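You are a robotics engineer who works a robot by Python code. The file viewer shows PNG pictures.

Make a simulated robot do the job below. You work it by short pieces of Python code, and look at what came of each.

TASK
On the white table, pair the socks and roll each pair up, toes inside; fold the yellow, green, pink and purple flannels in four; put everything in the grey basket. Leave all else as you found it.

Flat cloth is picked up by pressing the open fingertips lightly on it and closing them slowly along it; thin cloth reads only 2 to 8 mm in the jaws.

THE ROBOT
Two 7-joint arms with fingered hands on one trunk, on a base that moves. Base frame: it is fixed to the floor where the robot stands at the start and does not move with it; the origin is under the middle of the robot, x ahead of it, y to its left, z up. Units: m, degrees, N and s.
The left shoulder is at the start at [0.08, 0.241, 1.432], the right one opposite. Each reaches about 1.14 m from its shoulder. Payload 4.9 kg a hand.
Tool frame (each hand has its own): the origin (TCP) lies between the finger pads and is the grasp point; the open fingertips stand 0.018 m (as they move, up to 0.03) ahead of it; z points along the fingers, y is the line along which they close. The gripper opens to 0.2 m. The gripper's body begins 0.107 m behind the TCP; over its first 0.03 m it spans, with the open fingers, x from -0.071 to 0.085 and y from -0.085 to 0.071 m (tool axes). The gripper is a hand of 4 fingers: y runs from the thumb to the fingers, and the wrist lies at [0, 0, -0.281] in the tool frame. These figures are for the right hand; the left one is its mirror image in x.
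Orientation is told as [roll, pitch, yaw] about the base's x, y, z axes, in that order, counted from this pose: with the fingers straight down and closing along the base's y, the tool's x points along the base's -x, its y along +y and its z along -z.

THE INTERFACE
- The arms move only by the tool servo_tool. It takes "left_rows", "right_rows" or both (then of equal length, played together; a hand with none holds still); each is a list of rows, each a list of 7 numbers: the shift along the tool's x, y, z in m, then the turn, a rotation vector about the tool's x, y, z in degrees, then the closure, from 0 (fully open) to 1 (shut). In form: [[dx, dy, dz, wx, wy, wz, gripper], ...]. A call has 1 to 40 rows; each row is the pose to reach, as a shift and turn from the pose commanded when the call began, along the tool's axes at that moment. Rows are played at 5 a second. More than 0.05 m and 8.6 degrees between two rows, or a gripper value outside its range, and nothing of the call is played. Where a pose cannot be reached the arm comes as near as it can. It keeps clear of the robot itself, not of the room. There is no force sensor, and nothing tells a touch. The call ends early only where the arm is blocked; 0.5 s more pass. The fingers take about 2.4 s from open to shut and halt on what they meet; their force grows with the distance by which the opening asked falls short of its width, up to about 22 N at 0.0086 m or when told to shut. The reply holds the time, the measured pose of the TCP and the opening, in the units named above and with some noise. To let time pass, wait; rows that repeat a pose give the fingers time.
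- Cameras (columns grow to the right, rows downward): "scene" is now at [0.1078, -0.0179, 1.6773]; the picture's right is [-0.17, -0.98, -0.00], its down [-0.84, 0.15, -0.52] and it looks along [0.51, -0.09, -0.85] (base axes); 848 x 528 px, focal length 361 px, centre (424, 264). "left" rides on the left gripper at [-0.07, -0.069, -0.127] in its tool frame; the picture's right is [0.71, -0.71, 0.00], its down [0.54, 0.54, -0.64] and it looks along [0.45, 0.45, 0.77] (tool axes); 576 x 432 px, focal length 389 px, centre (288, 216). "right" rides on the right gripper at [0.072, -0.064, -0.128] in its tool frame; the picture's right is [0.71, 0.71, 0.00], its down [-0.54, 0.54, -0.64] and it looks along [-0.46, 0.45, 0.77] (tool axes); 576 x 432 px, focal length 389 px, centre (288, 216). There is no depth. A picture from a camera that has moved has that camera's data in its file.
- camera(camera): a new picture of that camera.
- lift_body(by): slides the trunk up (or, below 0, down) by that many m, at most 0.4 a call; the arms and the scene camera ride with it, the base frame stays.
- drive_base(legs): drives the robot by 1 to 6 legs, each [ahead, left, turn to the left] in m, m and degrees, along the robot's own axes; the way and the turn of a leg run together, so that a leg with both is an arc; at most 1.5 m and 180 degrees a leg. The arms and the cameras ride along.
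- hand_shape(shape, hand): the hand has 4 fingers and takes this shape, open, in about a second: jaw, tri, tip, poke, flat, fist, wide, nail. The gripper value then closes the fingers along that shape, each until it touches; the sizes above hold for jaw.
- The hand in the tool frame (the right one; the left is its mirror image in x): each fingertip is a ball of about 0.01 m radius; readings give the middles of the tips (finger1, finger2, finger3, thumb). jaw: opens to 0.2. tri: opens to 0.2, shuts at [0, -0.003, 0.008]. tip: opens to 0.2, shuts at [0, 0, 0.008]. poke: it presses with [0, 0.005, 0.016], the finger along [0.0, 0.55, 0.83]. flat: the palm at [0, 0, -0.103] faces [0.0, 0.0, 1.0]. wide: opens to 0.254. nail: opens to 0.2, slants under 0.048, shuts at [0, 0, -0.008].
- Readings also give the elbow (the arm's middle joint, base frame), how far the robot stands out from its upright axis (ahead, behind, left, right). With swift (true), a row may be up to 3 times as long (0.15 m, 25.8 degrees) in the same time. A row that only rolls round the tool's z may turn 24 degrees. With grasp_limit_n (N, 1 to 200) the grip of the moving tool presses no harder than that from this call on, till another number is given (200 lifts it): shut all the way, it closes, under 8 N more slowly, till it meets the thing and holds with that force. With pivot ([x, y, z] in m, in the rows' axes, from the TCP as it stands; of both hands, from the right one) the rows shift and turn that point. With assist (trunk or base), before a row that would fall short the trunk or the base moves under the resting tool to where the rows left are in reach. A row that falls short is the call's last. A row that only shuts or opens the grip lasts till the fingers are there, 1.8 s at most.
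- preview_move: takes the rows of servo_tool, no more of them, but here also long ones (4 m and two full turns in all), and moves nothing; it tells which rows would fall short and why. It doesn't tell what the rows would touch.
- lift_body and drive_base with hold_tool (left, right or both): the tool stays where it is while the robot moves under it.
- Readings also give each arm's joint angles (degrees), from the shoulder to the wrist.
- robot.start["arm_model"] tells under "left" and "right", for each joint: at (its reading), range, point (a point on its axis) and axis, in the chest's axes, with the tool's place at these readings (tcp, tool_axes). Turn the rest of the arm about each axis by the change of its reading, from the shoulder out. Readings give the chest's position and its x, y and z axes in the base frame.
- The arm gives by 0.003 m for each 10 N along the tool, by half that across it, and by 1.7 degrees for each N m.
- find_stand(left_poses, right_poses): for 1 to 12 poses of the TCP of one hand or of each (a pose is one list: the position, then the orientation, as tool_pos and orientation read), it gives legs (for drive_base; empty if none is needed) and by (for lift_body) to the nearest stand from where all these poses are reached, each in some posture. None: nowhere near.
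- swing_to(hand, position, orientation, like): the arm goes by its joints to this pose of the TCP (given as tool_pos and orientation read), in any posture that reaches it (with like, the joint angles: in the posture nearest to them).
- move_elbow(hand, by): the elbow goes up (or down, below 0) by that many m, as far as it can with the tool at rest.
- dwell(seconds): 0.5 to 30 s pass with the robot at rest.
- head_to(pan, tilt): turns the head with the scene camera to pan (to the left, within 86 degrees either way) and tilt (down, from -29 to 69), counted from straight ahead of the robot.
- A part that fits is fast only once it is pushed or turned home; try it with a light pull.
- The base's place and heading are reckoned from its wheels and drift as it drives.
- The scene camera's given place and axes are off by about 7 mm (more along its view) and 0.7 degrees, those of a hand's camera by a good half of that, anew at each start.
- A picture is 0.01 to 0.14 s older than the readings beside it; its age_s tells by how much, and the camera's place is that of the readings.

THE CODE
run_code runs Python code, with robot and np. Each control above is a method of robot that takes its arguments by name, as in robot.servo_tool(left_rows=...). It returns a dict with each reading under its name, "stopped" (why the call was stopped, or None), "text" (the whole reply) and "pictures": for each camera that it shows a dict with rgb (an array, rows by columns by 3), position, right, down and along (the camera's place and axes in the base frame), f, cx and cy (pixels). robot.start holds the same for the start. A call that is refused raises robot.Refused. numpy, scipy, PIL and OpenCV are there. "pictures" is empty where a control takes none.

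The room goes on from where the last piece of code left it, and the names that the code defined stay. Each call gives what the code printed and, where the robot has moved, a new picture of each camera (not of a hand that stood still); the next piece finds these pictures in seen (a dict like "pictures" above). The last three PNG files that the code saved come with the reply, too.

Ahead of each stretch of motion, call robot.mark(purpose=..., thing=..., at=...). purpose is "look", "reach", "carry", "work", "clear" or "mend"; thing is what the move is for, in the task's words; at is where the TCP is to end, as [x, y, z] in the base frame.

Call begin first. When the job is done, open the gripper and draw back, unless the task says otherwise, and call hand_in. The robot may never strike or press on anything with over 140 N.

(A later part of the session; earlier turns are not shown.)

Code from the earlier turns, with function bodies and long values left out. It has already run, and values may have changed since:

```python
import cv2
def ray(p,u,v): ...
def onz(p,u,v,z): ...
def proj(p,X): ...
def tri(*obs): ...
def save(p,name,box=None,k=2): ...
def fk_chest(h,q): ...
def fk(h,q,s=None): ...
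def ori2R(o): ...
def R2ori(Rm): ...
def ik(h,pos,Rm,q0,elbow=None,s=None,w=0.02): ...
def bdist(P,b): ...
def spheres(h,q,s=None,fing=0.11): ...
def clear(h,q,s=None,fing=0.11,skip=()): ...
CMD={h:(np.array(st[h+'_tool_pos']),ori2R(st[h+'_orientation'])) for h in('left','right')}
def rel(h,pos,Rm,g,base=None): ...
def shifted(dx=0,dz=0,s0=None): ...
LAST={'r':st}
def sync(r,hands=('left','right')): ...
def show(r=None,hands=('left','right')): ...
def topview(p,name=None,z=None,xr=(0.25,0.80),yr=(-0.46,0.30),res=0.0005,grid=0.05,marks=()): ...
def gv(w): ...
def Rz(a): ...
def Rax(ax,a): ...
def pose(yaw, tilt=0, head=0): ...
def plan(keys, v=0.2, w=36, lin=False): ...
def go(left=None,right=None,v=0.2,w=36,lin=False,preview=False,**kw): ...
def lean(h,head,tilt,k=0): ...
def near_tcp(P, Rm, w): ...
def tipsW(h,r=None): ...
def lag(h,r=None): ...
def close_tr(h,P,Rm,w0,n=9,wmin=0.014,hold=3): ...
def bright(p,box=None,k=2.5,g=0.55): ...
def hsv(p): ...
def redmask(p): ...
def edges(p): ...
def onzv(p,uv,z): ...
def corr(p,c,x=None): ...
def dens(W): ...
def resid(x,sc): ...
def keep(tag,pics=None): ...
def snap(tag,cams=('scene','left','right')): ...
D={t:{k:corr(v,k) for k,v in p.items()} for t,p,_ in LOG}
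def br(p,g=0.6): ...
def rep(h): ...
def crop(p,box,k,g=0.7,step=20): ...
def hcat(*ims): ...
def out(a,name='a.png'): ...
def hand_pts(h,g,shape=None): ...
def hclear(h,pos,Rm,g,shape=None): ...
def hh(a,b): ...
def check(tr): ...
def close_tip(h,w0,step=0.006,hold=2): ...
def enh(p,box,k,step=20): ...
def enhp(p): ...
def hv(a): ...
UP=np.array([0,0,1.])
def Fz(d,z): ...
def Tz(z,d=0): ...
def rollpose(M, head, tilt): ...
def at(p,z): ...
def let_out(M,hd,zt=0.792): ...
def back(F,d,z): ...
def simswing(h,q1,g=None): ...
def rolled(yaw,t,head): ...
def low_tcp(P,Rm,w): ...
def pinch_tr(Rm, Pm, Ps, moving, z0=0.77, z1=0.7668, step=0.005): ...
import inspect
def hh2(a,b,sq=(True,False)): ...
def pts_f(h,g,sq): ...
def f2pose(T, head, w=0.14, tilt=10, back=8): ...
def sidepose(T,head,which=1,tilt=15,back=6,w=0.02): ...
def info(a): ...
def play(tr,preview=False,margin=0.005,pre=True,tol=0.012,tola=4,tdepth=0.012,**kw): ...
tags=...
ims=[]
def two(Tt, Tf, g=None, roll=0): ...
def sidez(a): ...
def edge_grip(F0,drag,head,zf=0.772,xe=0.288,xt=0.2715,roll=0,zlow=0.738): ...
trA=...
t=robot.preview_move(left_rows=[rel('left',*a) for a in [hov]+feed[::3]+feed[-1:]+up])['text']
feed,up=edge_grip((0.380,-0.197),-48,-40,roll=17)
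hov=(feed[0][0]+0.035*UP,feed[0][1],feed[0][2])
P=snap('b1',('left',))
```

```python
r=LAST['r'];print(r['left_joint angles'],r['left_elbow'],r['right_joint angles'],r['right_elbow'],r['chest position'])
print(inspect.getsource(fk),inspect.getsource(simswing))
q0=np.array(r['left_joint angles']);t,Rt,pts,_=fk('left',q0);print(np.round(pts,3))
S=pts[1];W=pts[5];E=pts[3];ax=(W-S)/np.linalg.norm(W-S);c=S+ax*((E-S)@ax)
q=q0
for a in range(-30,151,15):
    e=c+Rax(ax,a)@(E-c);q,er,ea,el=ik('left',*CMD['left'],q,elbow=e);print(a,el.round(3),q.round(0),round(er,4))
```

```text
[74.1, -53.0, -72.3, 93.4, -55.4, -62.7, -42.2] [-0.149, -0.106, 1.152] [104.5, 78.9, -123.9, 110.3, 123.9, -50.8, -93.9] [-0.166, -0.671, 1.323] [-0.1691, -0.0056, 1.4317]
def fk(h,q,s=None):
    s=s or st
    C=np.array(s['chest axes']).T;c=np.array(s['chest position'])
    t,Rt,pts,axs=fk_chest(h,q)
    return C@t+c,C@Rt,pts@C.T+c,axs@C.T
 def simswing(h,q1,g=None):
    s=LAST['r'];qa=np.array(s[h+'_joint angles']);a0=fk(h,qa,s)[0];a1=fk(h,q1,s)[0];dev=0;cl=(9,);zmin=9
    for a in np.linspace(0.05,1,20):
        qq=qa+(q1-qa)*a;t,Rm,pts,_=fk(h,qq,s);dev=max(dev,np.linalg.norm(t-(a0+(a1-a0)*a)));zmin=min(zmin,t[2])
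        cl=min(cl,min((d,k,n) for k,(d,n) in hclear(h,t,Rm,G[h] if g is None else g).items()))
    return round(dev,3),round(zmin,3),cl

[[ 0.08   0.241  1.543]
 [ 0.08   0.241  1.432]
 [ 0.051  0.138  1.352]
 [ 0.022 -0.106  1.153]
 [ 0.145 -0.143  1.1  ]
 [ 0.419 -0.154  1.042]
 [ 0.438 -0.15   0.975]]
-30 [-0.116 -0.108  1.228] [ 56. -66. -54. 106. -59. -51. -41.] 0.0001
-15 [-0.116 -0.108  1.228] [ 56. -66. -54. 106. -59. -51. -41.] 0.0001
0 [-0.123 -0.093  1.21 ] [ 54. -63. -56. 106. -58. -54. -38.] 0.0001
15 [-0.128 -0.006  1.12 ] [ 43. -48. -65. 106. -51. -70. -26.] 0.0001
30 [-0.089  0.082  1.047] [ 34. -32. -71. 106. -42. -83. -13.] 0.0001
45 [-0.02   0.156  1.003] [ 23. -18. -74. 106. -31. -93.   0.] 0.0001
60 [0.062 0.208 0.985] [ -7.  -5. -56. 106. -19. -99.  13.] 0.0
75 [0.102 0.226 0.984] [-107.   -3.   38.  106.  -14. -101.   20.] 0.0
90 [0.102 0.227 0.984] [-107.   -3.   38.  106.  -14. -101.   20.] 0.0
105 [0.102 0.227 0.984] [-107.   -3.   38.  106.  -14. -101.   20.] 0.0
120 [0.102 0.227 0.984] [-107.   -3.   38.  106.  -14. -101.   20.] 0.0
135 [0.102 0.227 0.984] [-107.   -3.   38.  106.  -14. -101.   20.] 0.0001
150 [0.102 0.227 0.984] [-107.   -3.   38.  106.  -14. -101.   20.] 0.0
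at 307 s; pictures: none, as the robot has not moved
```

```python
s=LAST['r'];q0=np.array(s['left_joint angles']);t,Rt,pts,_=fk('left',q0,s);print(np.round(pts,3))
S=pts[1];W=pts[5];E=pts[3];ax=(W-S)/np.linalg.norm(W-S);c=S+ax*((E-S)@ax)
q=q0
for a in range(0,151,10):
    e=c+Rax(ax,a)@(E-c);q,er,ea,el=ik('left',*CMD['left'],q,elbow=e,s=s);print(a,el.round(3),q.round(0),round(er,4))
print('outside branch')
q=np.array([57,32,-68,90,60,-84,-80.])
for a in range(160,40,-10):
    e=c+Rax(ax,a)@(E-c);q,er,ea,el=ik('left',*CMD['left'],q,elbow=e,s=s);print(a,el.round(3),q.round(0),round(er,4))
```

```text
[[-0.095  0.24   1.542]
 [-0.094  0.24   1.432]
 [-0.124  0.137  1.351]
 [-0.151 -0.107  1.153]
 [-0.029 -0.144  1.1  ]
 [ 0.246 -0.155  1.043]
 [ 0.265 -0.151  0.976]]
0 [-0.146 -0.107  1.152] [ 75. -53. -73.  92. -56. -63. -42.] 0.0
10 [-0.149 -0.074  1.116] [ 73. -46. -78.  92. -51. -69. -37.] 0.0
20 [-0.145 -0.038  1.083] [ 71. -39. -84.  92. -46. -74. -32.] 0.0
30 [-0.134 -0.     1.055] [ 71. -32. -91.  92. -41. -79. -26.] 0.0
40 [-0.116  0.038  1.031] [  72.  -25. -100.   92.  -35.  -84.  -20.] 0.0
50 [-0.092  0.077  1.014] [  77.  -19. -111.   92.  -29.  -88.  -14.] 0.0
60 [-0.062  0.114  1.002] [  90.  -13. -131.   92.  -22.  -91.   -7.] 0.0
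70 [-0.046  0.131  0.999] [ 103.  -11. -147.   92.  -19.  -92.   -4.] 0.0
80 [-0.046  0.131  0.999] [ 103.  -11. -147.   92.  -19.  -92.   -4.] 0.0
90 [-0.046  0.131  0.999] [ 103.  -11. -147.   92.  -19.  -92.   -4.] 0.0
100 [-0.046  0.131  0.999] [ 103.  -11. -147.   92.  -19.  -92.   -4.] 0.0
110 [-0.046  0.131  0.999] [ 103.  -11. -147.   92.  -19.  -92.   -4.] 0.0
120 [-0.046  0.131  0.999] [ 103.  -11. -147.   92.  -19.  -92.   -4.] 0.0
130 [-0.046  0.131  0.999] [ 103.  -11. -147.   92.  -19.  -92.   -4.] 0.0
140 [-0.046  0.131  0.999] [ 103.  -11. -147.   92.  -19.  -92.   -4.] 0.0
150 [-0.046  0.131  0.999] [ 103.  -11. -147.   92.  -19.  -92.   -4.] 0.0
outside branch
160 [0.299 0.215 1.216] [   2.   63. -117.   92.   46.  -75.   62.] 0.0
150 [0.275 0.233 1.177] [   5.   57. -111.   92.   40.  -80.   56.] 0.0
140 [0.246 0.245 1.139] [   8.   50. -105.   92.   34.  -85.   50.] 0.0
130 [0.212 0.251 1.104] [ 10.  44. -99.  92.  28. -89.  44.] 0.0
120 [0.175 0.249 1.073] [ 11.  37. -93.  92.  21. -92.  37.] 0.0
110 [0.134 0.241 1.046] [ 11.  30. -86.  92.  14. -94.  30.] 0.0
100 [0.093 0.226 1.024] [  8.  23. -76.  92.   7. -95.  22.] 0.0
90 [0.051 0.206 1.009] [  1.  16. -62.  92.  -1. -96.  15.] 0.0
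80 [0.011 0.179 1.   ] [-19.  11. -36.  92.  -8. -95.   7.] 0.0
70 [-0.027  0.149  0.998] [-58.   9.  10.  92. -15. -94.  -0.] 0.0
60 [-0.062  0.114  1.002] [-90.  13.  49.  92. -22. -91.  -7.] 0.0
50 [-0.092  0.077  1.014] [-103.   19.   69.   92.  -29.  -88.  -14.] 0.0
at 307 s; pictures: none, as the robot has not moved
```

```python
r=robot.move_elbow(hand='left',by=-0.11);sync(r,hands=());print(r['left_joint angles'],r['left_elbow'],r['stopped']);rep('left')
play({'left':feed[1:]})
P=snap('b2');rep('left');print(LAST['r']['left_joint angles'],LAST['r']['left_elbow'])
out(hcat(bright(P['left'],None,1.5,0.6),bright(P['right'],None,1.5,0.6)),'b.png')
topview(P['scene'],'c.png',xr=(0.2,0.55),yr=(-0.4,0.1))
```

```text
[69.6, -29.1, -93.8, 93.4, -38.1, -81.6, -23.4] [-0.129, 0.02, 1.042] None
left lag [ 0.7 -1.8  1.4] tipz [0.7488 0.7742 0.8169 0.7506] open 0.1419 [[-0.1461, 0.0005, -0.0135], [-0.0001, 0.0807, 0.0078], [0.1459, -0.0006, -0.0131], [-0.0004, -0.0798, 0.0083]]
near: {('left', 'table'): (-0.001, 'finger', 0)}
left lag [-0.8 -1.8  2.8] tipz [0.7429 0.7702 0.7864 0.7504] open 0.0228 [[-0.1392, -0.0004, -0.007], [-0.0006, 0.0125, 0.0042], [0.1356, 0.0007, -0.0043], [-0.0003, -0.0116, 0.0033]]
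[-7.3, -27.8, -29.8, 103.9, -48.4, -25.7, 30.2] [-0.269, 0.243, 1.02]
at 316 s; pictures: scene, left, b.png, c.png
```

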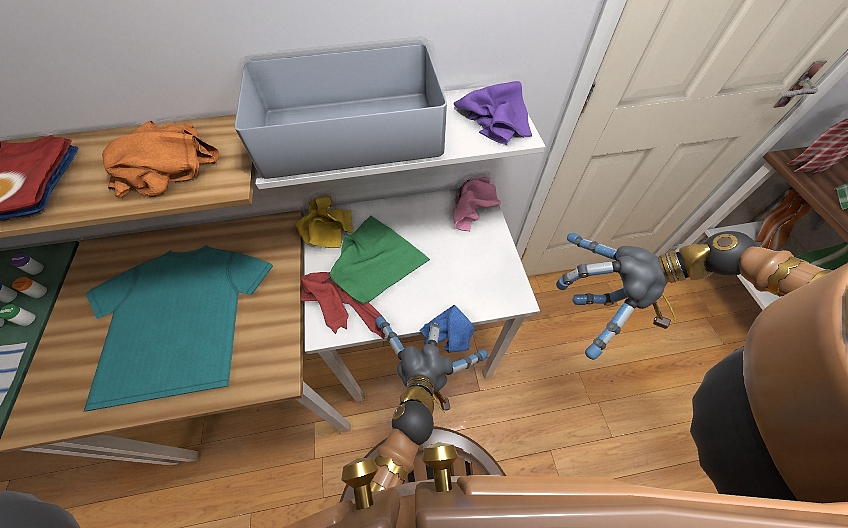

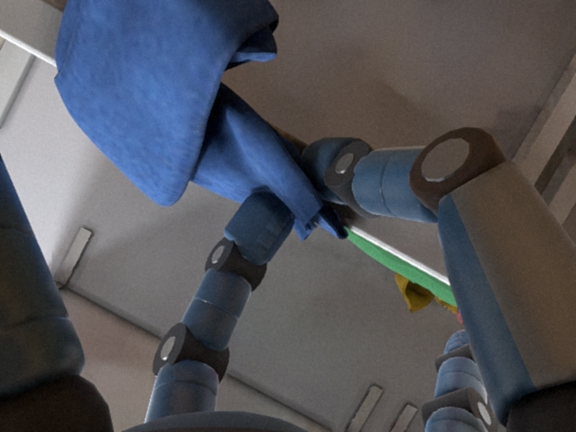

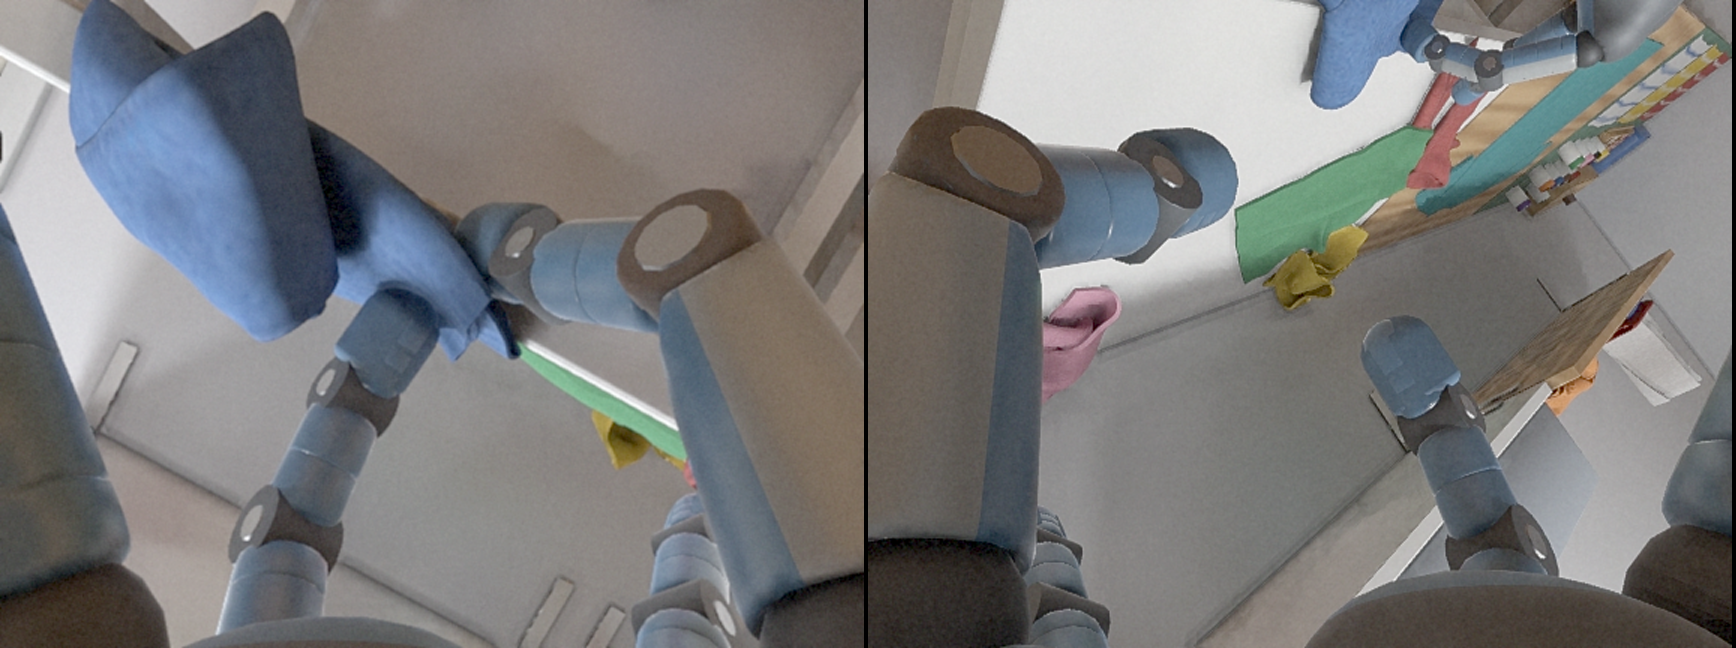

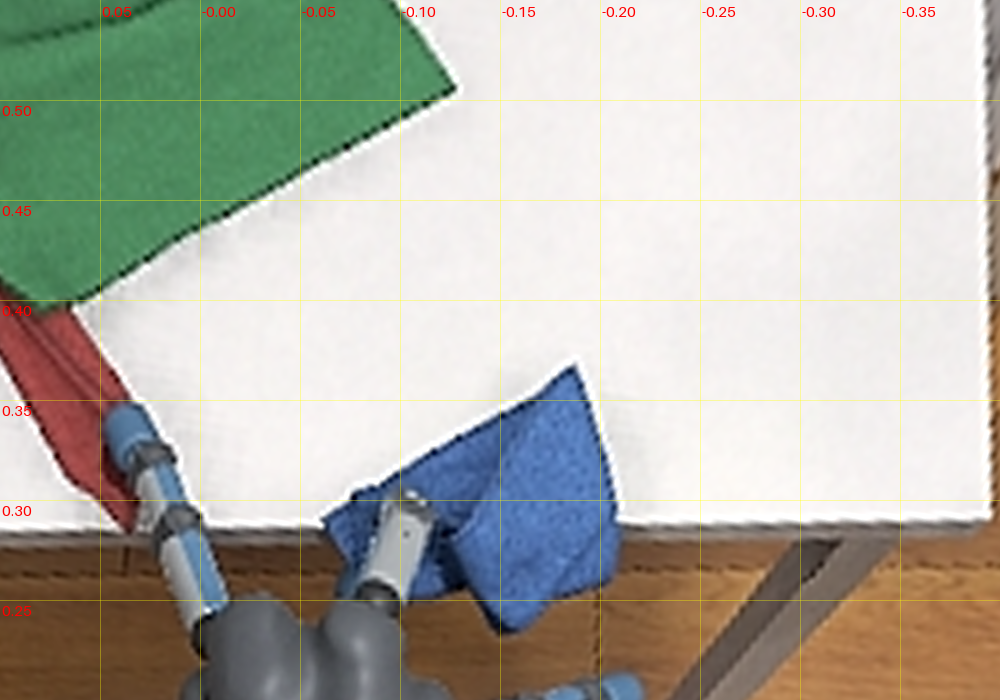

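```python
p,Rm=CMD['left']
robot.mark(purpose='mend',thing='blue socks',at=[0.36,-0.12,1.22])
go(left=[(p+np.array([0,0,0.002]),None,1.0,0.6),(p+np.array([0,0,0.025]),None,1.0,0.6)]);rep('left')
tr=plan({'left':[((0.31,-0.10,0.86),pose(-120,42,-35),None),((0.35,-0.12,1.04),pose(-100,35,-35),None),((0.36,-0.12,1.22),pose(-85,30,-40),None)]},v=0.16)
play(tr)
P=snap('b3');rep('left');print(LAST['r']['left_joint angles'],LAST['r']['left_elbow'])
out(bright(P['scene'],(340,100,620,360),4,0.7),'a.png')
```

```text
near: {('left', 'table'): (-0.007, 'finger', 2)}
left lag [ 0.5 -0.2  0.1] tipz [0.763  0.7932 0.8047 0.7757] open 0.0168 [[-0.116, 0.0006, 0.0062], [0.0017, 0.0136, 0.0053], [0.1297, -0.0003, 0.0], [0.0005, -0.008, 0.0036]]
near: {('left', 'table'): (0.02, 'finger', 0)}
left lag [ 1.4 -1.3 -1.3] tipz [1.2538 1.22   1.1736 1.2128] open 0.0165 [[-0.116, 0.0006, 0.0062], [-0.0013, 0.0121, 0.0039], [0.1297, -0.0003, 0.0], [0.0007, -0.009, 0.0029]]
[11.8, 55.2, -60.9, 130.6, 46.5, -115.3, 92.0] [0.287, 0.282, 1.193]
at 324 s; pictures: scene, left, a.png
```

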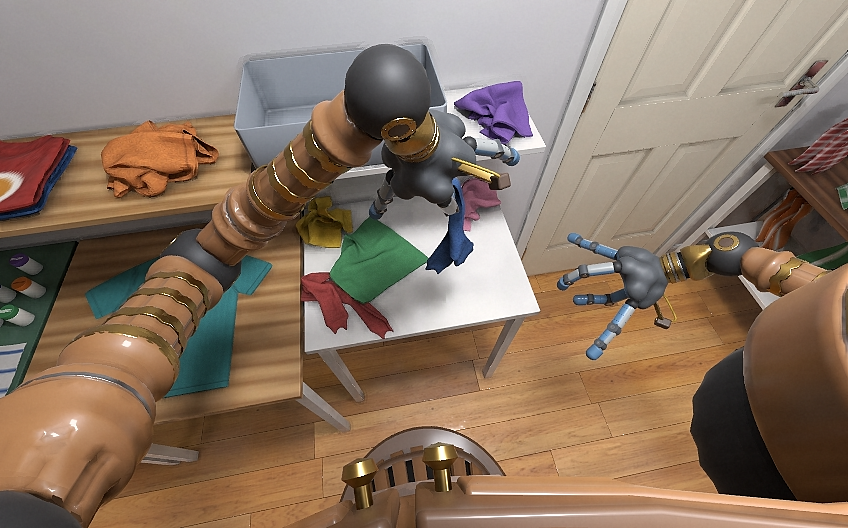

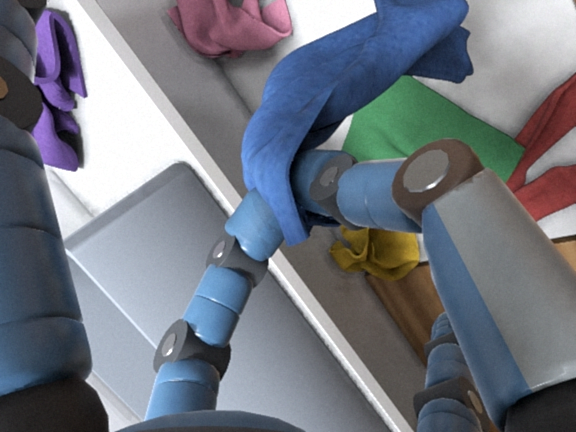

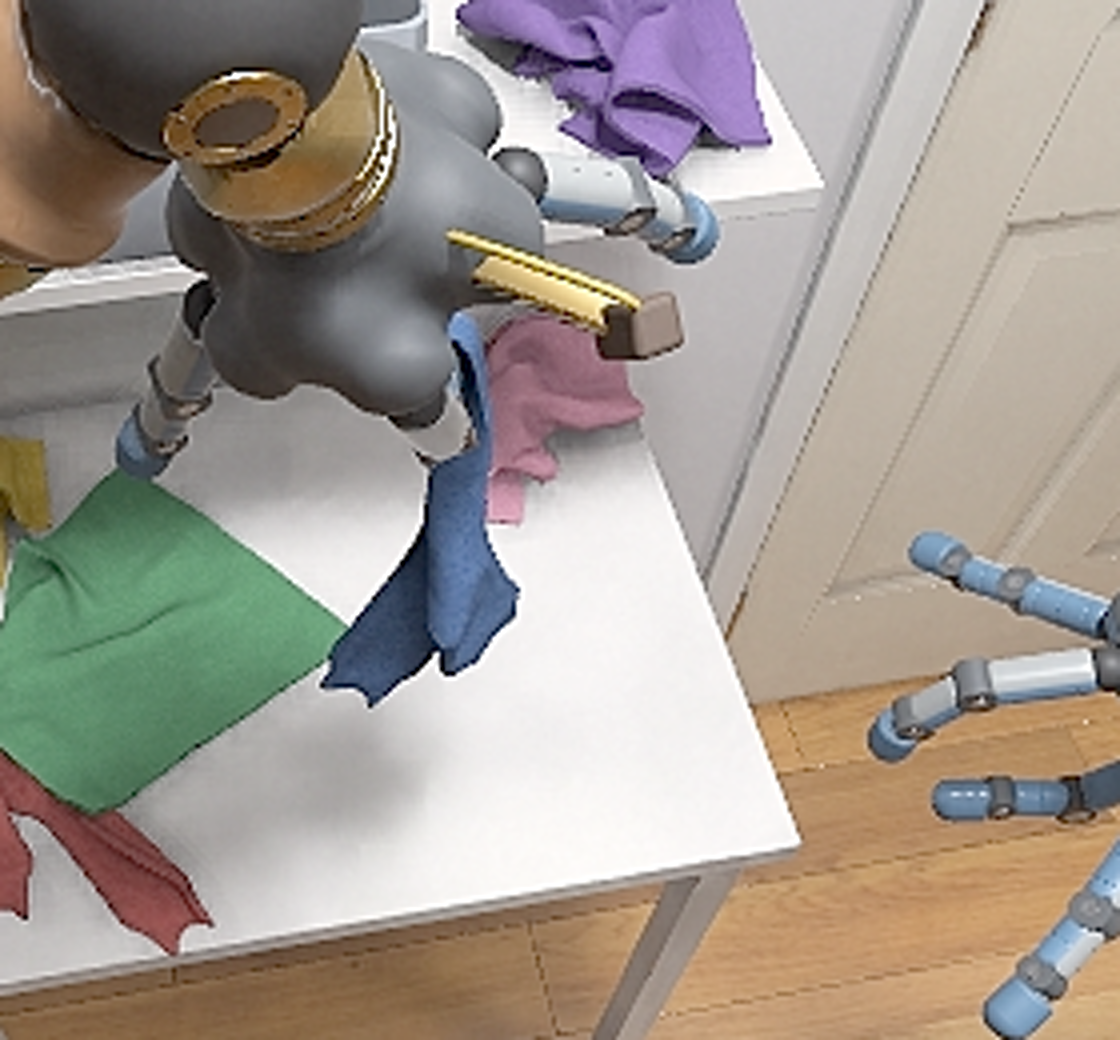

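```python
out(bright(P['right'],None,2,0.6),'a.png');out(bright(P['left'],None,2,0.6),'b.png')
out(crop(P['scene'],(410,170,490,290),9,0.7,10),'c.png')
```

```text
at 324 s; pictures: a.png, b.png, c.png
```

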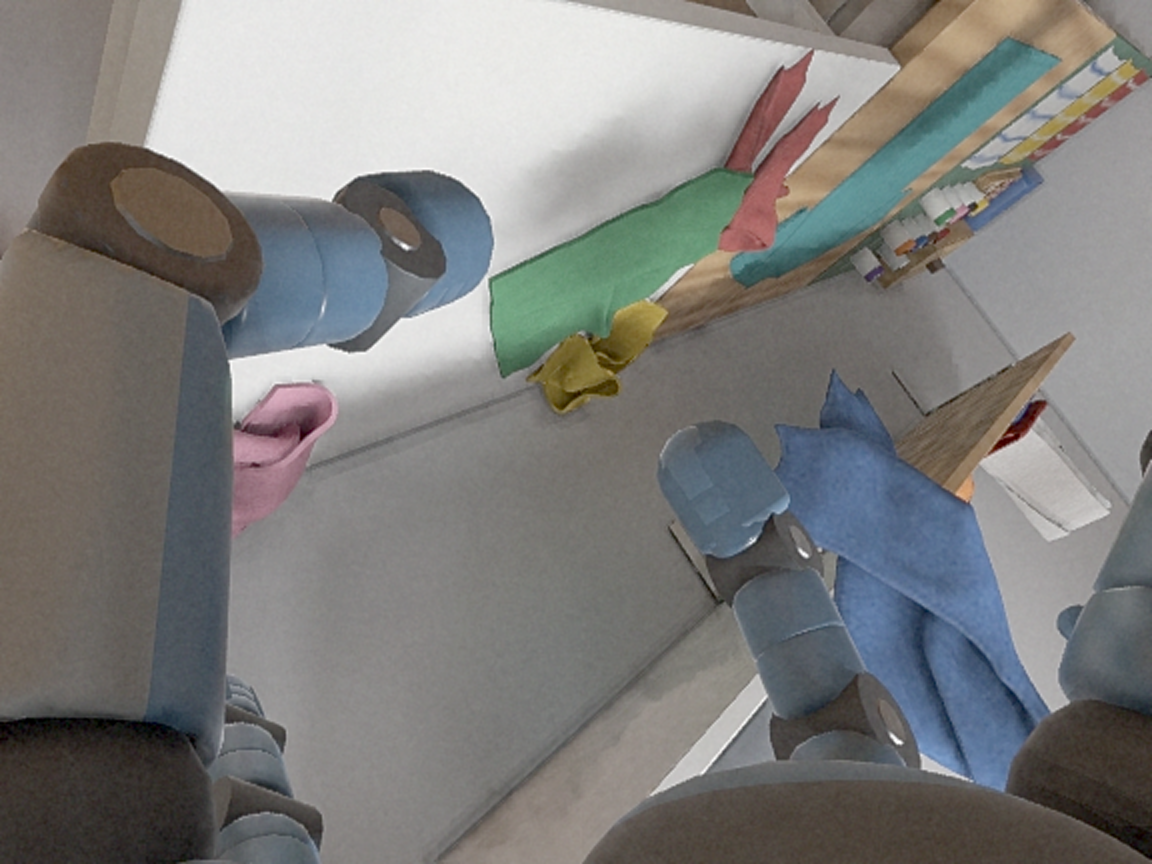

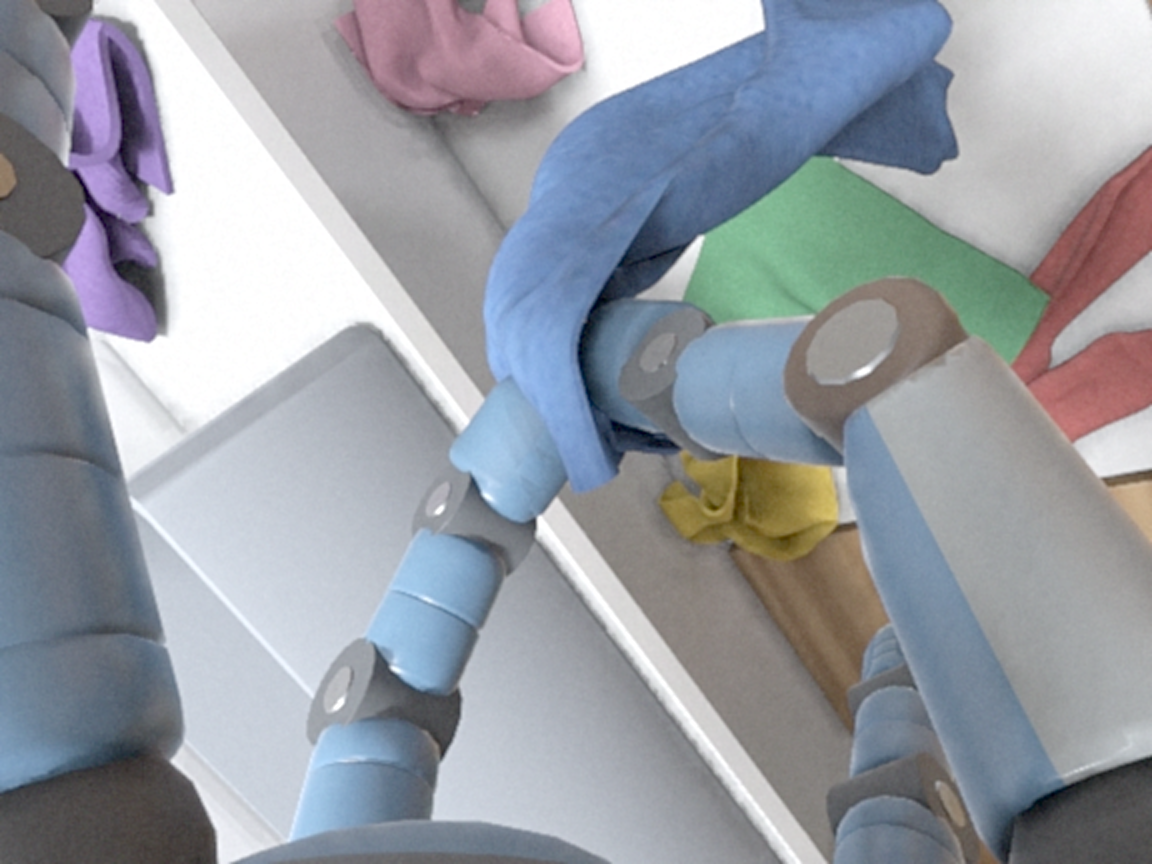

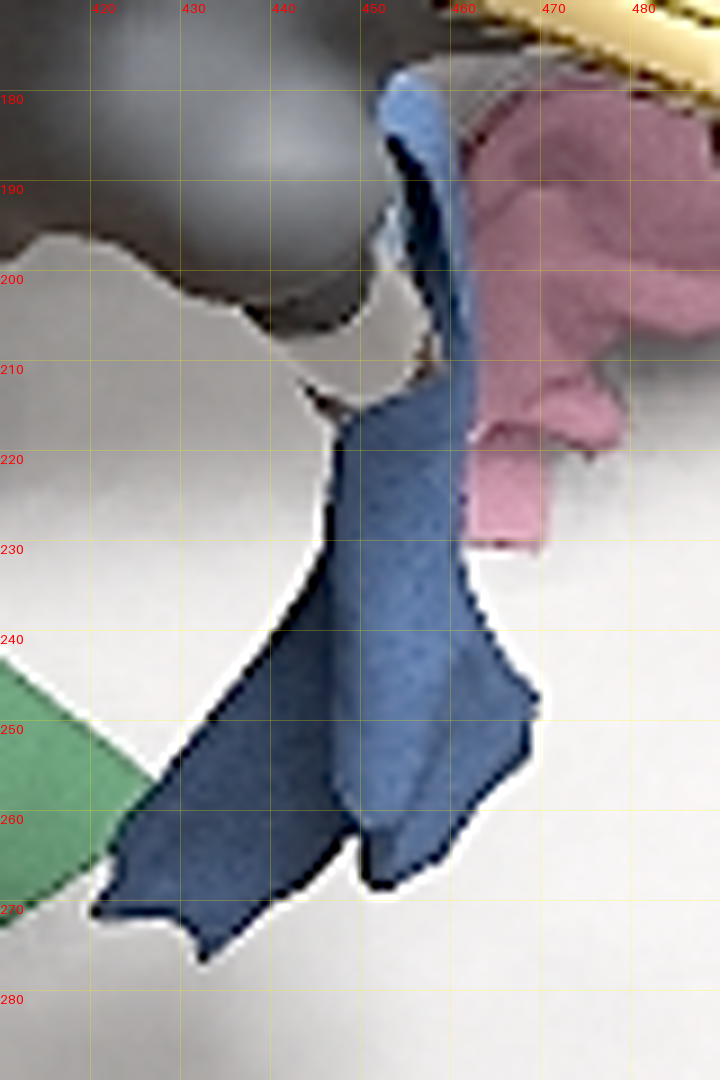

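```python
def epi(pa,u,v,pb,zs):
    return [(z,proj(pb,onz(pa,u,v,z)).round(0).tolist(),onz(pa,u,v,z).round(3).tolist()) for z in zs]
for uv in [(420.5,271.5),(432.5,277),(469.5,248),(452,268.5),(468,254)]:
    print(uv,epi(P['scene'],*uv,P['right'],(0.92,0.96,1.0,1.04,1.08)))
print(tri((P['scene'],420.5,271.5),(P['right'],429,196)),tri((P['scene'],432.5,277),(P['right'],417,185)))
out(crop(P['right'],(360,170,560,400),5,0.55,20),'a.png')
```

```text
(420.5, 271.5) [(0.92, [384.0, 173.0], [0.38, -0.08, 0.92]), (0.96, [418.0, 188.0], [0.357, -0.077, 0.96]), (1.0, [454.0, 205.0], [0.334, -0.074, 1.0]), (1.04, [494.0, 223.0], [0.31, -0.07, 1.04]), (1.08, [537.0, 243.0], [0.287, -0.067, 1.08])]
(432.5, 277) [(0.92, [387.0, 168.0], [0.36, -0.106, 0.92]), (0.96, [423.0, 184.0], [0.338, -0.102, 0.96]), (1.0, [462.0, 202.0], [0.316, -0.097, 1.0]), (1.04, [504.0, 222.0], [0.293, -0.092, 1.04]), (1.08, [550.0, 243.0], [0.271, -0.088, 1.08])]
(469.5, 248) [(0.92, [300.0, 220.0], [0.427, -0.213, 0.92]), (0.96, [340.0, 237.0], [0.401, -0.203, 0.96]), (1.0, [384.0, 255.0], [0.375, -0.193, 1.0]), (1.04, [431.0, 275.0], [0.35, -0.182, 1.04]), (1.08, [482.0, 296.0], [0.324, -0.172, 1.08])]
(452, 268.5) [(0.92, [357.0, 184.0], [0.376, -0.157, 0.92]), (0.96, [396.0, 201.0], [0.352, -0.15, 0.96]), (1.0, [438.0, 220.0], [0.329, -0.143, 1.0]), (1.04, [483.0, 240.0], [0.306, -0.135, 1.04]), (1.08, [531.0, 262.0], [0.283, -0.128, 1.08])]
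(468, 254) [(0.92, [313.0, 211.0], [0.41, -0.205, 0.92]), (0.96, [354.0, 228.0], [0.385, -0.195, 0.96]), (1.0, [398.0, 247.0], [0.36, -0.185, 1.0]), (1.04, [445.0, 267.0], [0.335, -0.176, 1.04]), (1.08, [496.0, 289.0], [0.31, -0.166, 1.08])]
(array([ 0.3499, -0.0764,  0.9746]), [0.0014, 0.0014]) (array([ 0.3419, -0.1027,  0.9561]), [0.0017, 0.0017])
at 324 s; pictures: a.png
```

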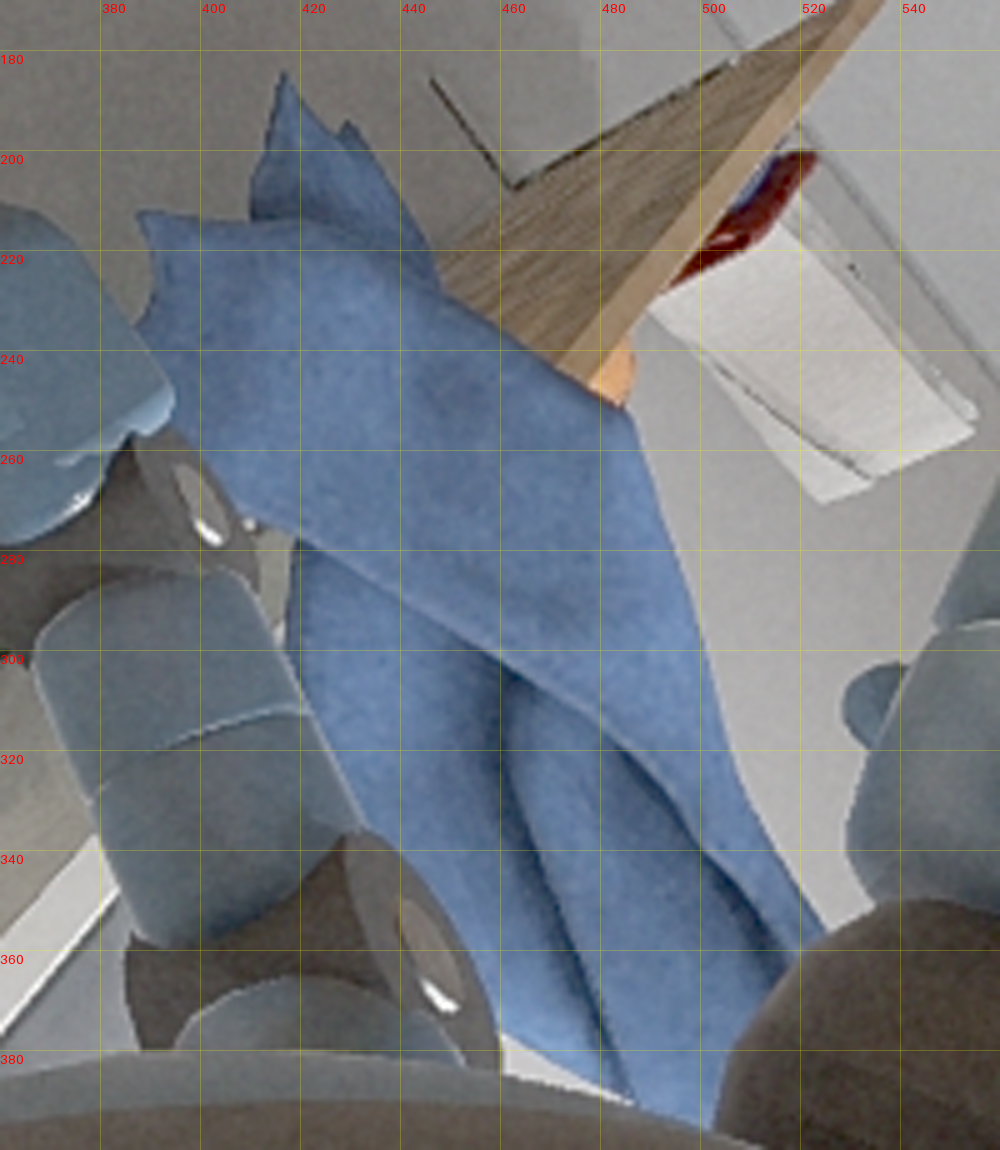

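```python
def zy(z,y):
    z=np.array(z,float);z/=np.linalg.norm(z);y=np.array(y,float);y=y-z*(y@z);y/=np.linalg.norm(y);return np.array([np.cross(y,z),y,z]).T
def dirv(head,el): return hv(head)*np.cos(np.radians(el))+UP*np.sin(np.radians(el))
T2=np.array([0.356,-0.169,1.0])
for hd,el in ((120,25),(110,20),(100,20)):
    Rg=zy(dirv(hd,el),hv(hd-90));pre=T2-0.085*Rg[:,2]
    tr=plan({'right':[(pre,Rg,gv(0.05)),(T2,Rg,None)]});print(hd,el);play(tr,preview=True)
    q,e,ea,elb=ik('right',T2,Rg,np.array(LAST['r']['right_joint angles']),s=LAST['r']);print(q.round(0),e,elb.round(2))
```

```text
120 25
preview: 19 rows ['right hand would fall short: row 12, 13, 14, 15, 16, 17, 18 (row 12: joint 5, 6 at its end (1 is at the shoulder); short by 0.007 m and 4.0 degrees; another posture of the arm reaches the last pose; with assist the robot looks for a place from which the rows are in reach)']
[  49.   47. -102.   52.  164. -113.  -26.] 4.80736288179787e-06 [ 0.15 -0.46  1.12]
110 20
preview: 18 rows ['every row is in reach']
[  59.   49. -108.   64.  164. -100.  -29.] 3.0639845595748277e-06 [ 0.11 -0.51  1.13]
100 20
preview: 18 rows ['every row is in reach']
[  69.   48. -111.   71.  164.  -90.  -30.] 2.320890526822096e-06 [ 0.06 -0.53  1.12]
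at 328 s; pictures: scene
```

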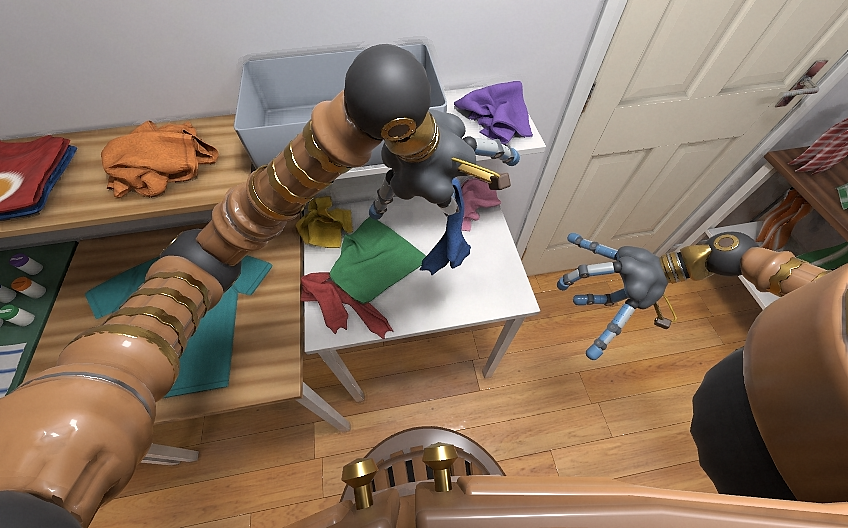

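```python
Rg=zy(dirv(107,18),hv(17));pre=T2-0.08*Rg[:,2]
robot.mark(purpose='reach',thing='blue sock',at=list(map(float,T2)))
go(right=[(pre,Rg,gv(0.055))],w=40)
P=snap('b4');print(LAST['r']['right_joint angles'])
def tipmarks(im,p,pts,k=1,box=(0,0)):
    im=im.copy()
    for X in pts:
        u,v=proj(p,np.array(X));cv2.circle(im,(int((u-box[0])*k),int((v-box[1])*k)),7,(255,255,0),2)
    return im
out(tipmarks(crop(P['right'],(160,100,500,400),3.5,0.55,20),P['right'],[T2],3.5,(160,100)),'a.png')
out(tipmarks(crop(P['scene'],(410,200,520,300),9,0.7,10),P['scene'],[T2],9,(410,200)),'b.png')
```

```text
[60.1, 44.8, -95.3, 53.2, 153.3, -108.9, -25.3]
at 332 s; pictures: scene, right, a.png, b.png
```

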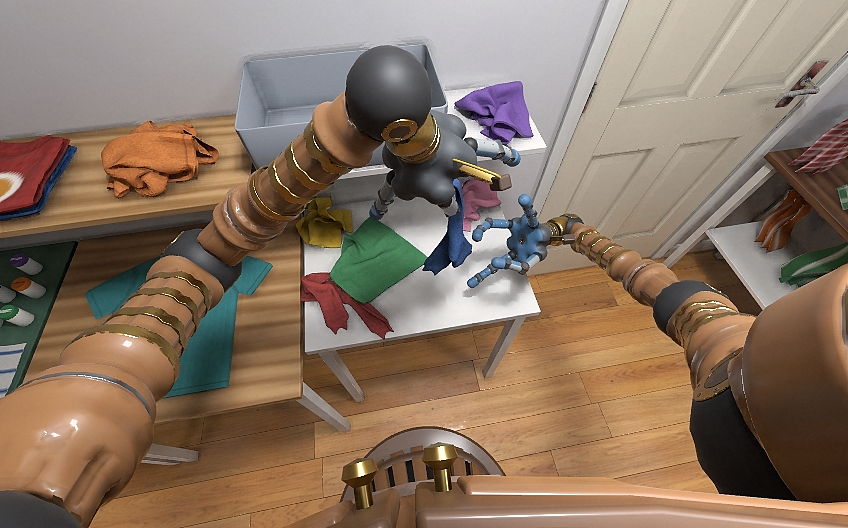

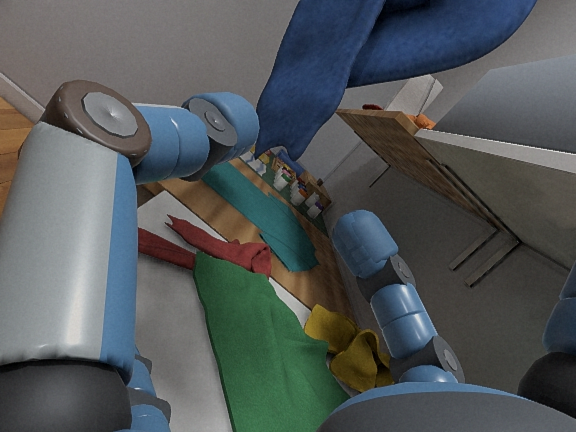

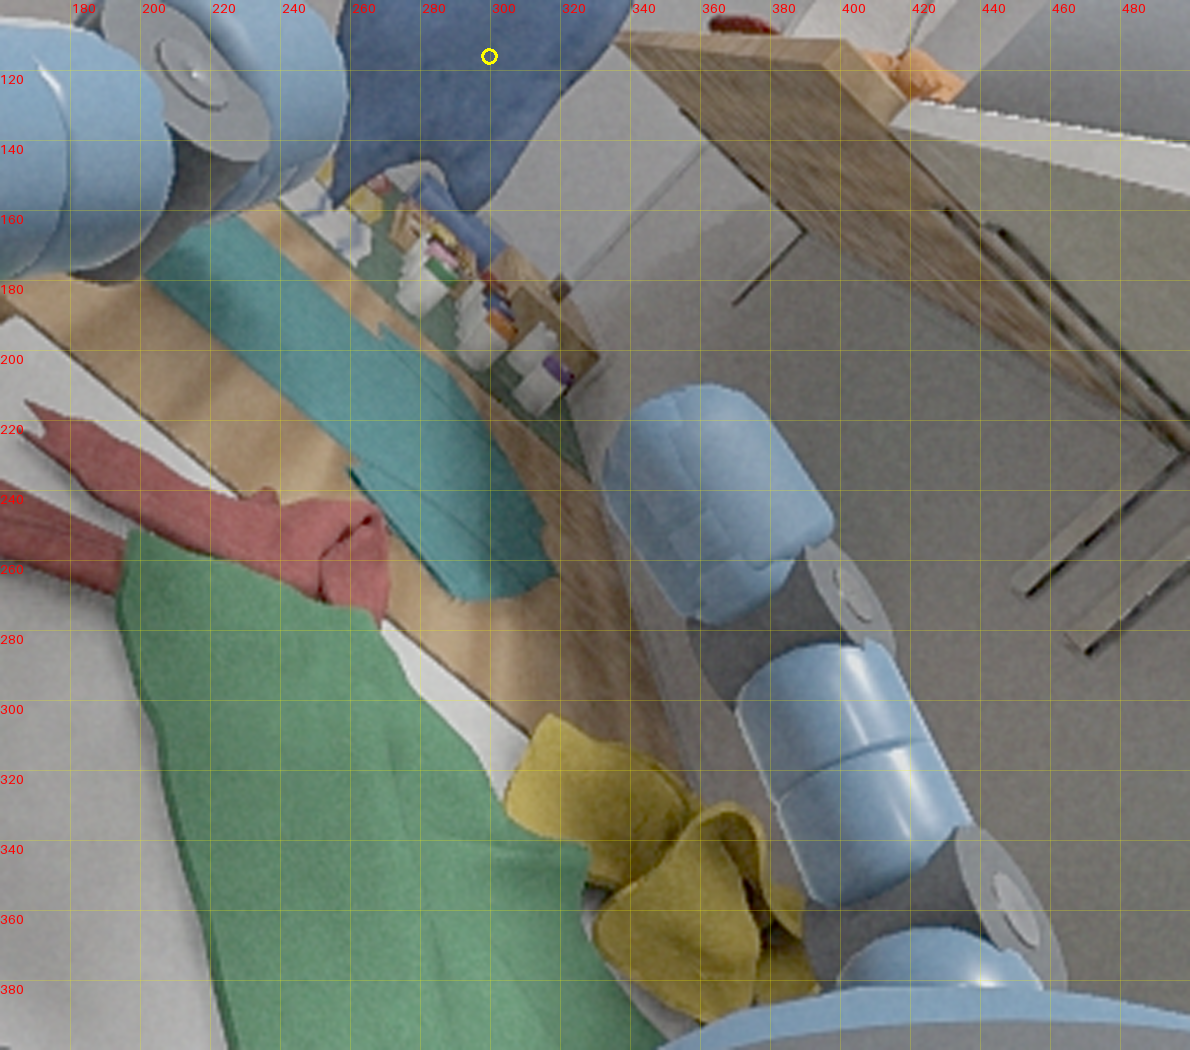

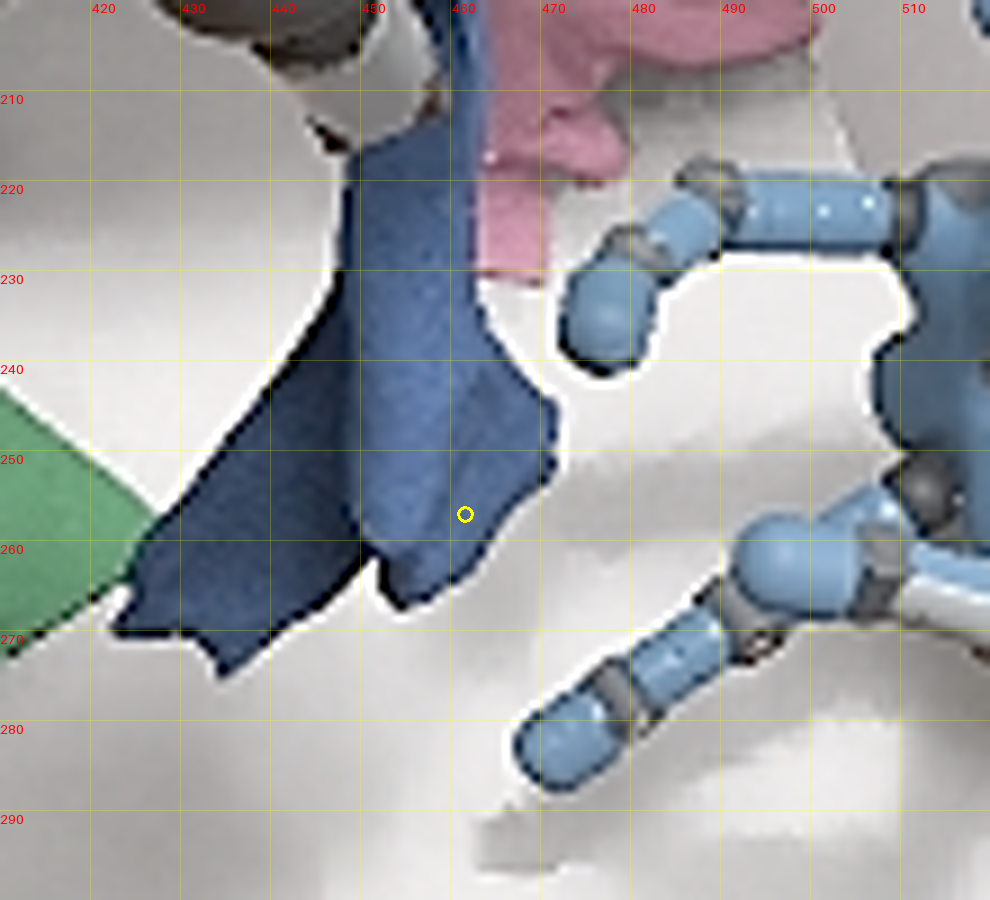

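```python
a=tri((P['right'],255,158),(D['b3']['right'],388,212));print(a,proj(P['scene'],a[0]))
for uv in [(255,158),(297,160),(282,147),(335,110),(258,112)]:
    o,d=ray(P['right'],*uv);print(uv,[(proj(P['scene'],o+d*t).round(0).tolist(),proj(D['b3']['right'],o+d*t).round(0).tolist(),(o+d*t).round(3).tolist()) for t in (0.19,0.21,0.23,0.25)])
```

```text
(array([ 0.3527, -0.1755,  0.965 ]), [0.0, 0.0]) [463.4571 266.1926]
(255, 158) [([481.0, 263.0], [374.0, 228.0], [0.352, -0.215, 0.971]), ([472.0, 264.0], [382.0, 220.0], [0.352, -0.195, 0.968]), ([463.0, 266.0], [388.0, 212.0], [0.353, -0.175, 0.965]), ([455.0, 268.0], [394.0, 205.0], [0.353, -0.156, 0.962])]
(297, 160) [([479.0, 254.0], [371.0, 246.0], [0.367, -0.214, 0.984]), ([471.0, 255.0], [378.0, 239.0], [0.369, -0.195, 0.982]), ([462.0, 256.0], [384.0, 233.0], [0.372, -0.175, 0.981]), ([453.0, 257.0], [389.0, 227.0], [0.374, -0.155, 0.979])]
(282, 147) [([480.0, 258.0], [378.0, 241.0], [0.358, -0.214, 0.984]), ([471.0, 259.0], [385.0, 234.0], [0.359, -0.194, 0.982]), ([463.0, 260.0], [392.0, 227.0], [0.36, -0.174, 0.98]), ([454.0, 261.0], [398.0, 221.0], [0.361, -0.154, 0.979])]
(335, 110) [([481.0, 248.0], [390.0, 270.0], [0.364, -0.214, 1.013]), ([472.0, 248.0], [398.0, 265.0], [0.366, -0.194, 1.015]), ([463.0, 248.0], [406.0, 259.0], [0.368, -0.174, 1.016]), ([454.0, 249.0], [412.0, 254.0], [0.37, -0.154, 1.017])]
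(258, 112) [([482.0, 264.0], [396.0, 236.0], [0.339, -0.213, 0.988]), ([474.0, 266.0], [404.0, 228.0], [0.338, -0.193, 0.987]), ([465.0, 268.0], [412.0, 221.0], [0.337, -0.173, 0.985]), ([456.0, 270.0], [420.0, 214.0], [0.336, -0.153, 0.984])]
at 332 s; pictures: none, as the robot has not moved
```

```python
T2=np.array([0.352,-0.169,1.001])-0.004*Rg[:,2]
go(right=[(T2,None,gv(0.05),0.8),(T2,None,1.0,0.8),(T2,None,1.0,0.4)])
P=snap('b5');rep('right')
out(hcat(bright(P['right'],None,1.5,0.55),crop(P['scene'],(410,170,520,300),5,0.7,10)),'a.png')
```

```text
right lag [-1.   1.4  0. ] tipz [1.1308 1.0037 0.8633 1.0027] open 0.0 [[0.1404, -0.0011, -0.0088], [0.0001, 0.0097, 0.0124], [-0.1409, -0.0002, -0.0076], [-0.0005, -0.0094, 0.0111]]
at 336 s; pictures: scene, right, a.png
```

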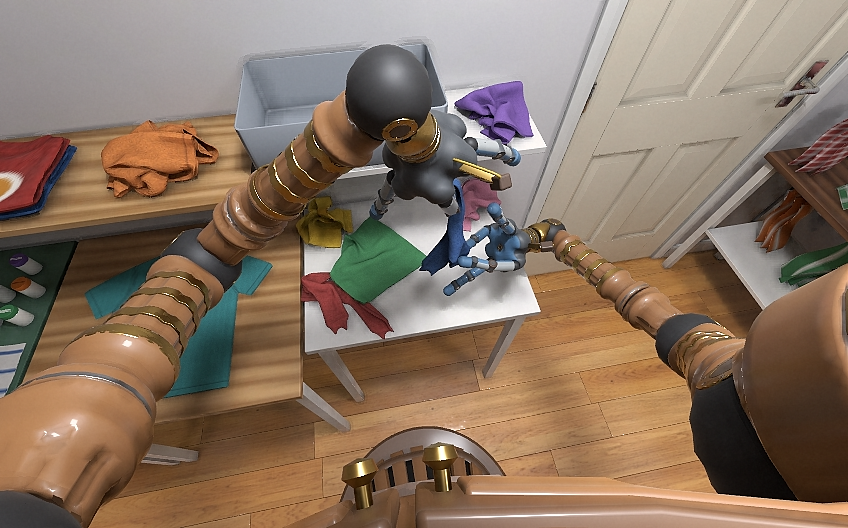

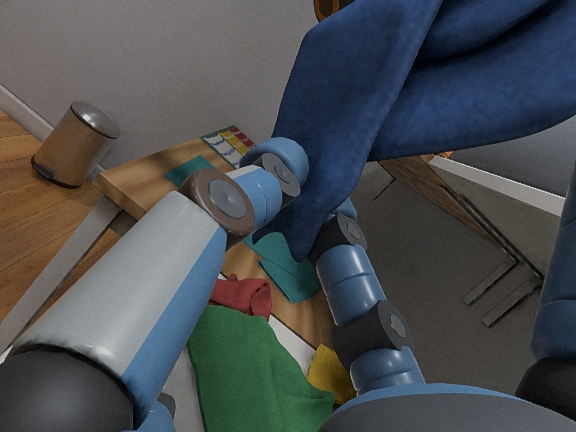

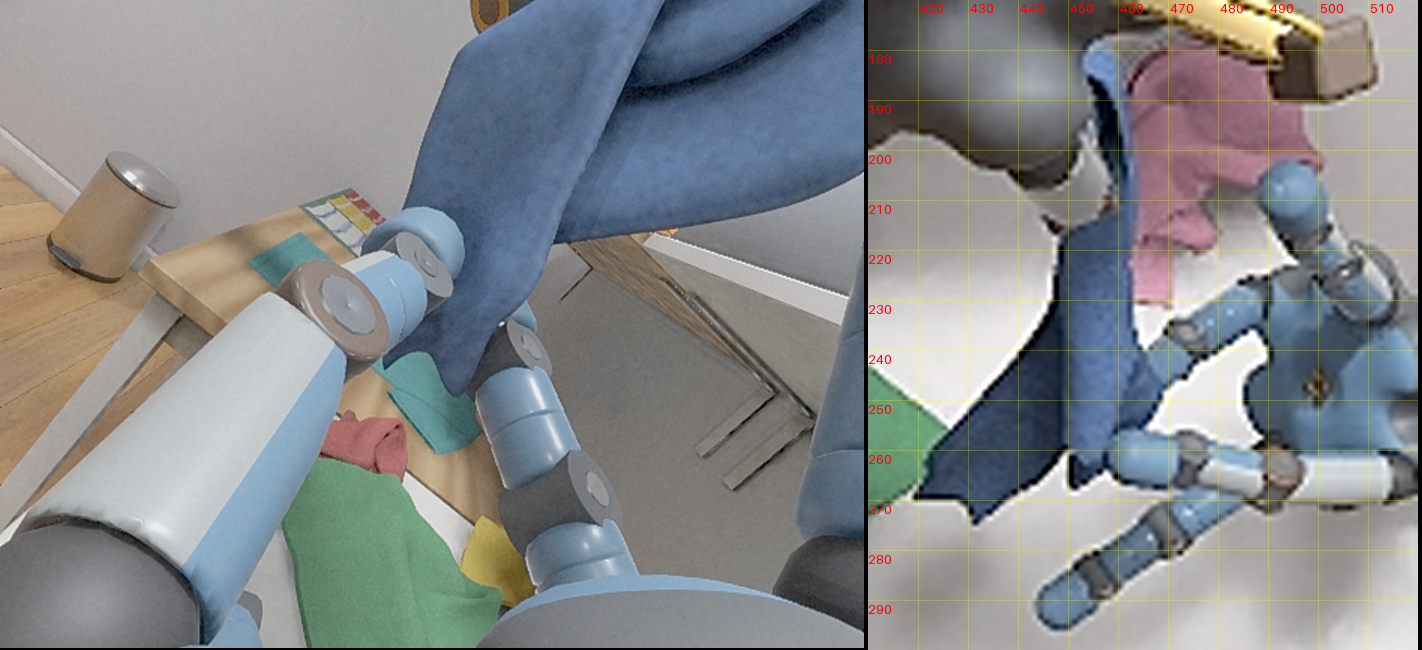

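```python
kl=[((0.34,-0.22,1.15),pose(-58,26,-40),None),((0.305,-0.335,1.045),pose(-38,18,-40),None),((0.33,-0.29,0.995),pose(-35,14,-40),None),((0.38,-0.195,0.895),pose(-35,8,-40),None),((0.425,-0.108,0.802),pose(-35,3,-40),None)]
kr=[((0.27,-0.37,1.04),zy(dirv(100,-15),hv(12)),None),((0.215,-0.515,1.08),zy(dirv(75,-48),hv(-5)),None),((0.235,-0.47,1.06),zy(dirv(65,-55),hv(0)),None),((0.28,-0.37,1.01),zy(dirv(55,-58),hv(5)),None),((0.325,-0.275,0.95),zy(dirv(50,-60),hv(10)),None)]
tr=plan({'left':kl,'right':kr},v=0.15)
print([round(float(np.linalg.norm(a[0]-b[0])),3) for a,b in zip(tr['left'],tr['right'])])
print(min(hh(a,b) for a,b in zip(tr['left'],tr['right'])))
play(tr,preview=True)
```

```text
[0.223, 0.219, 0.214, 0.21, 0.206, 0.203, 0.2, 0.199, 0.197, 0.195, 0.195, 0.197, 0.201, 0.204, 0.207, 0.21, 0.214, 0.217, 0.221, 0.225, 0.229, 0.232, 0.235, 0.238, 0.241, 0.243, 0.245]
0.0274233882527841
near: {('left', 'table'): (0.019, 'side', 26)}
preview: 27 rows ['every row is in reach']
at 337 s; pictures: scene
```

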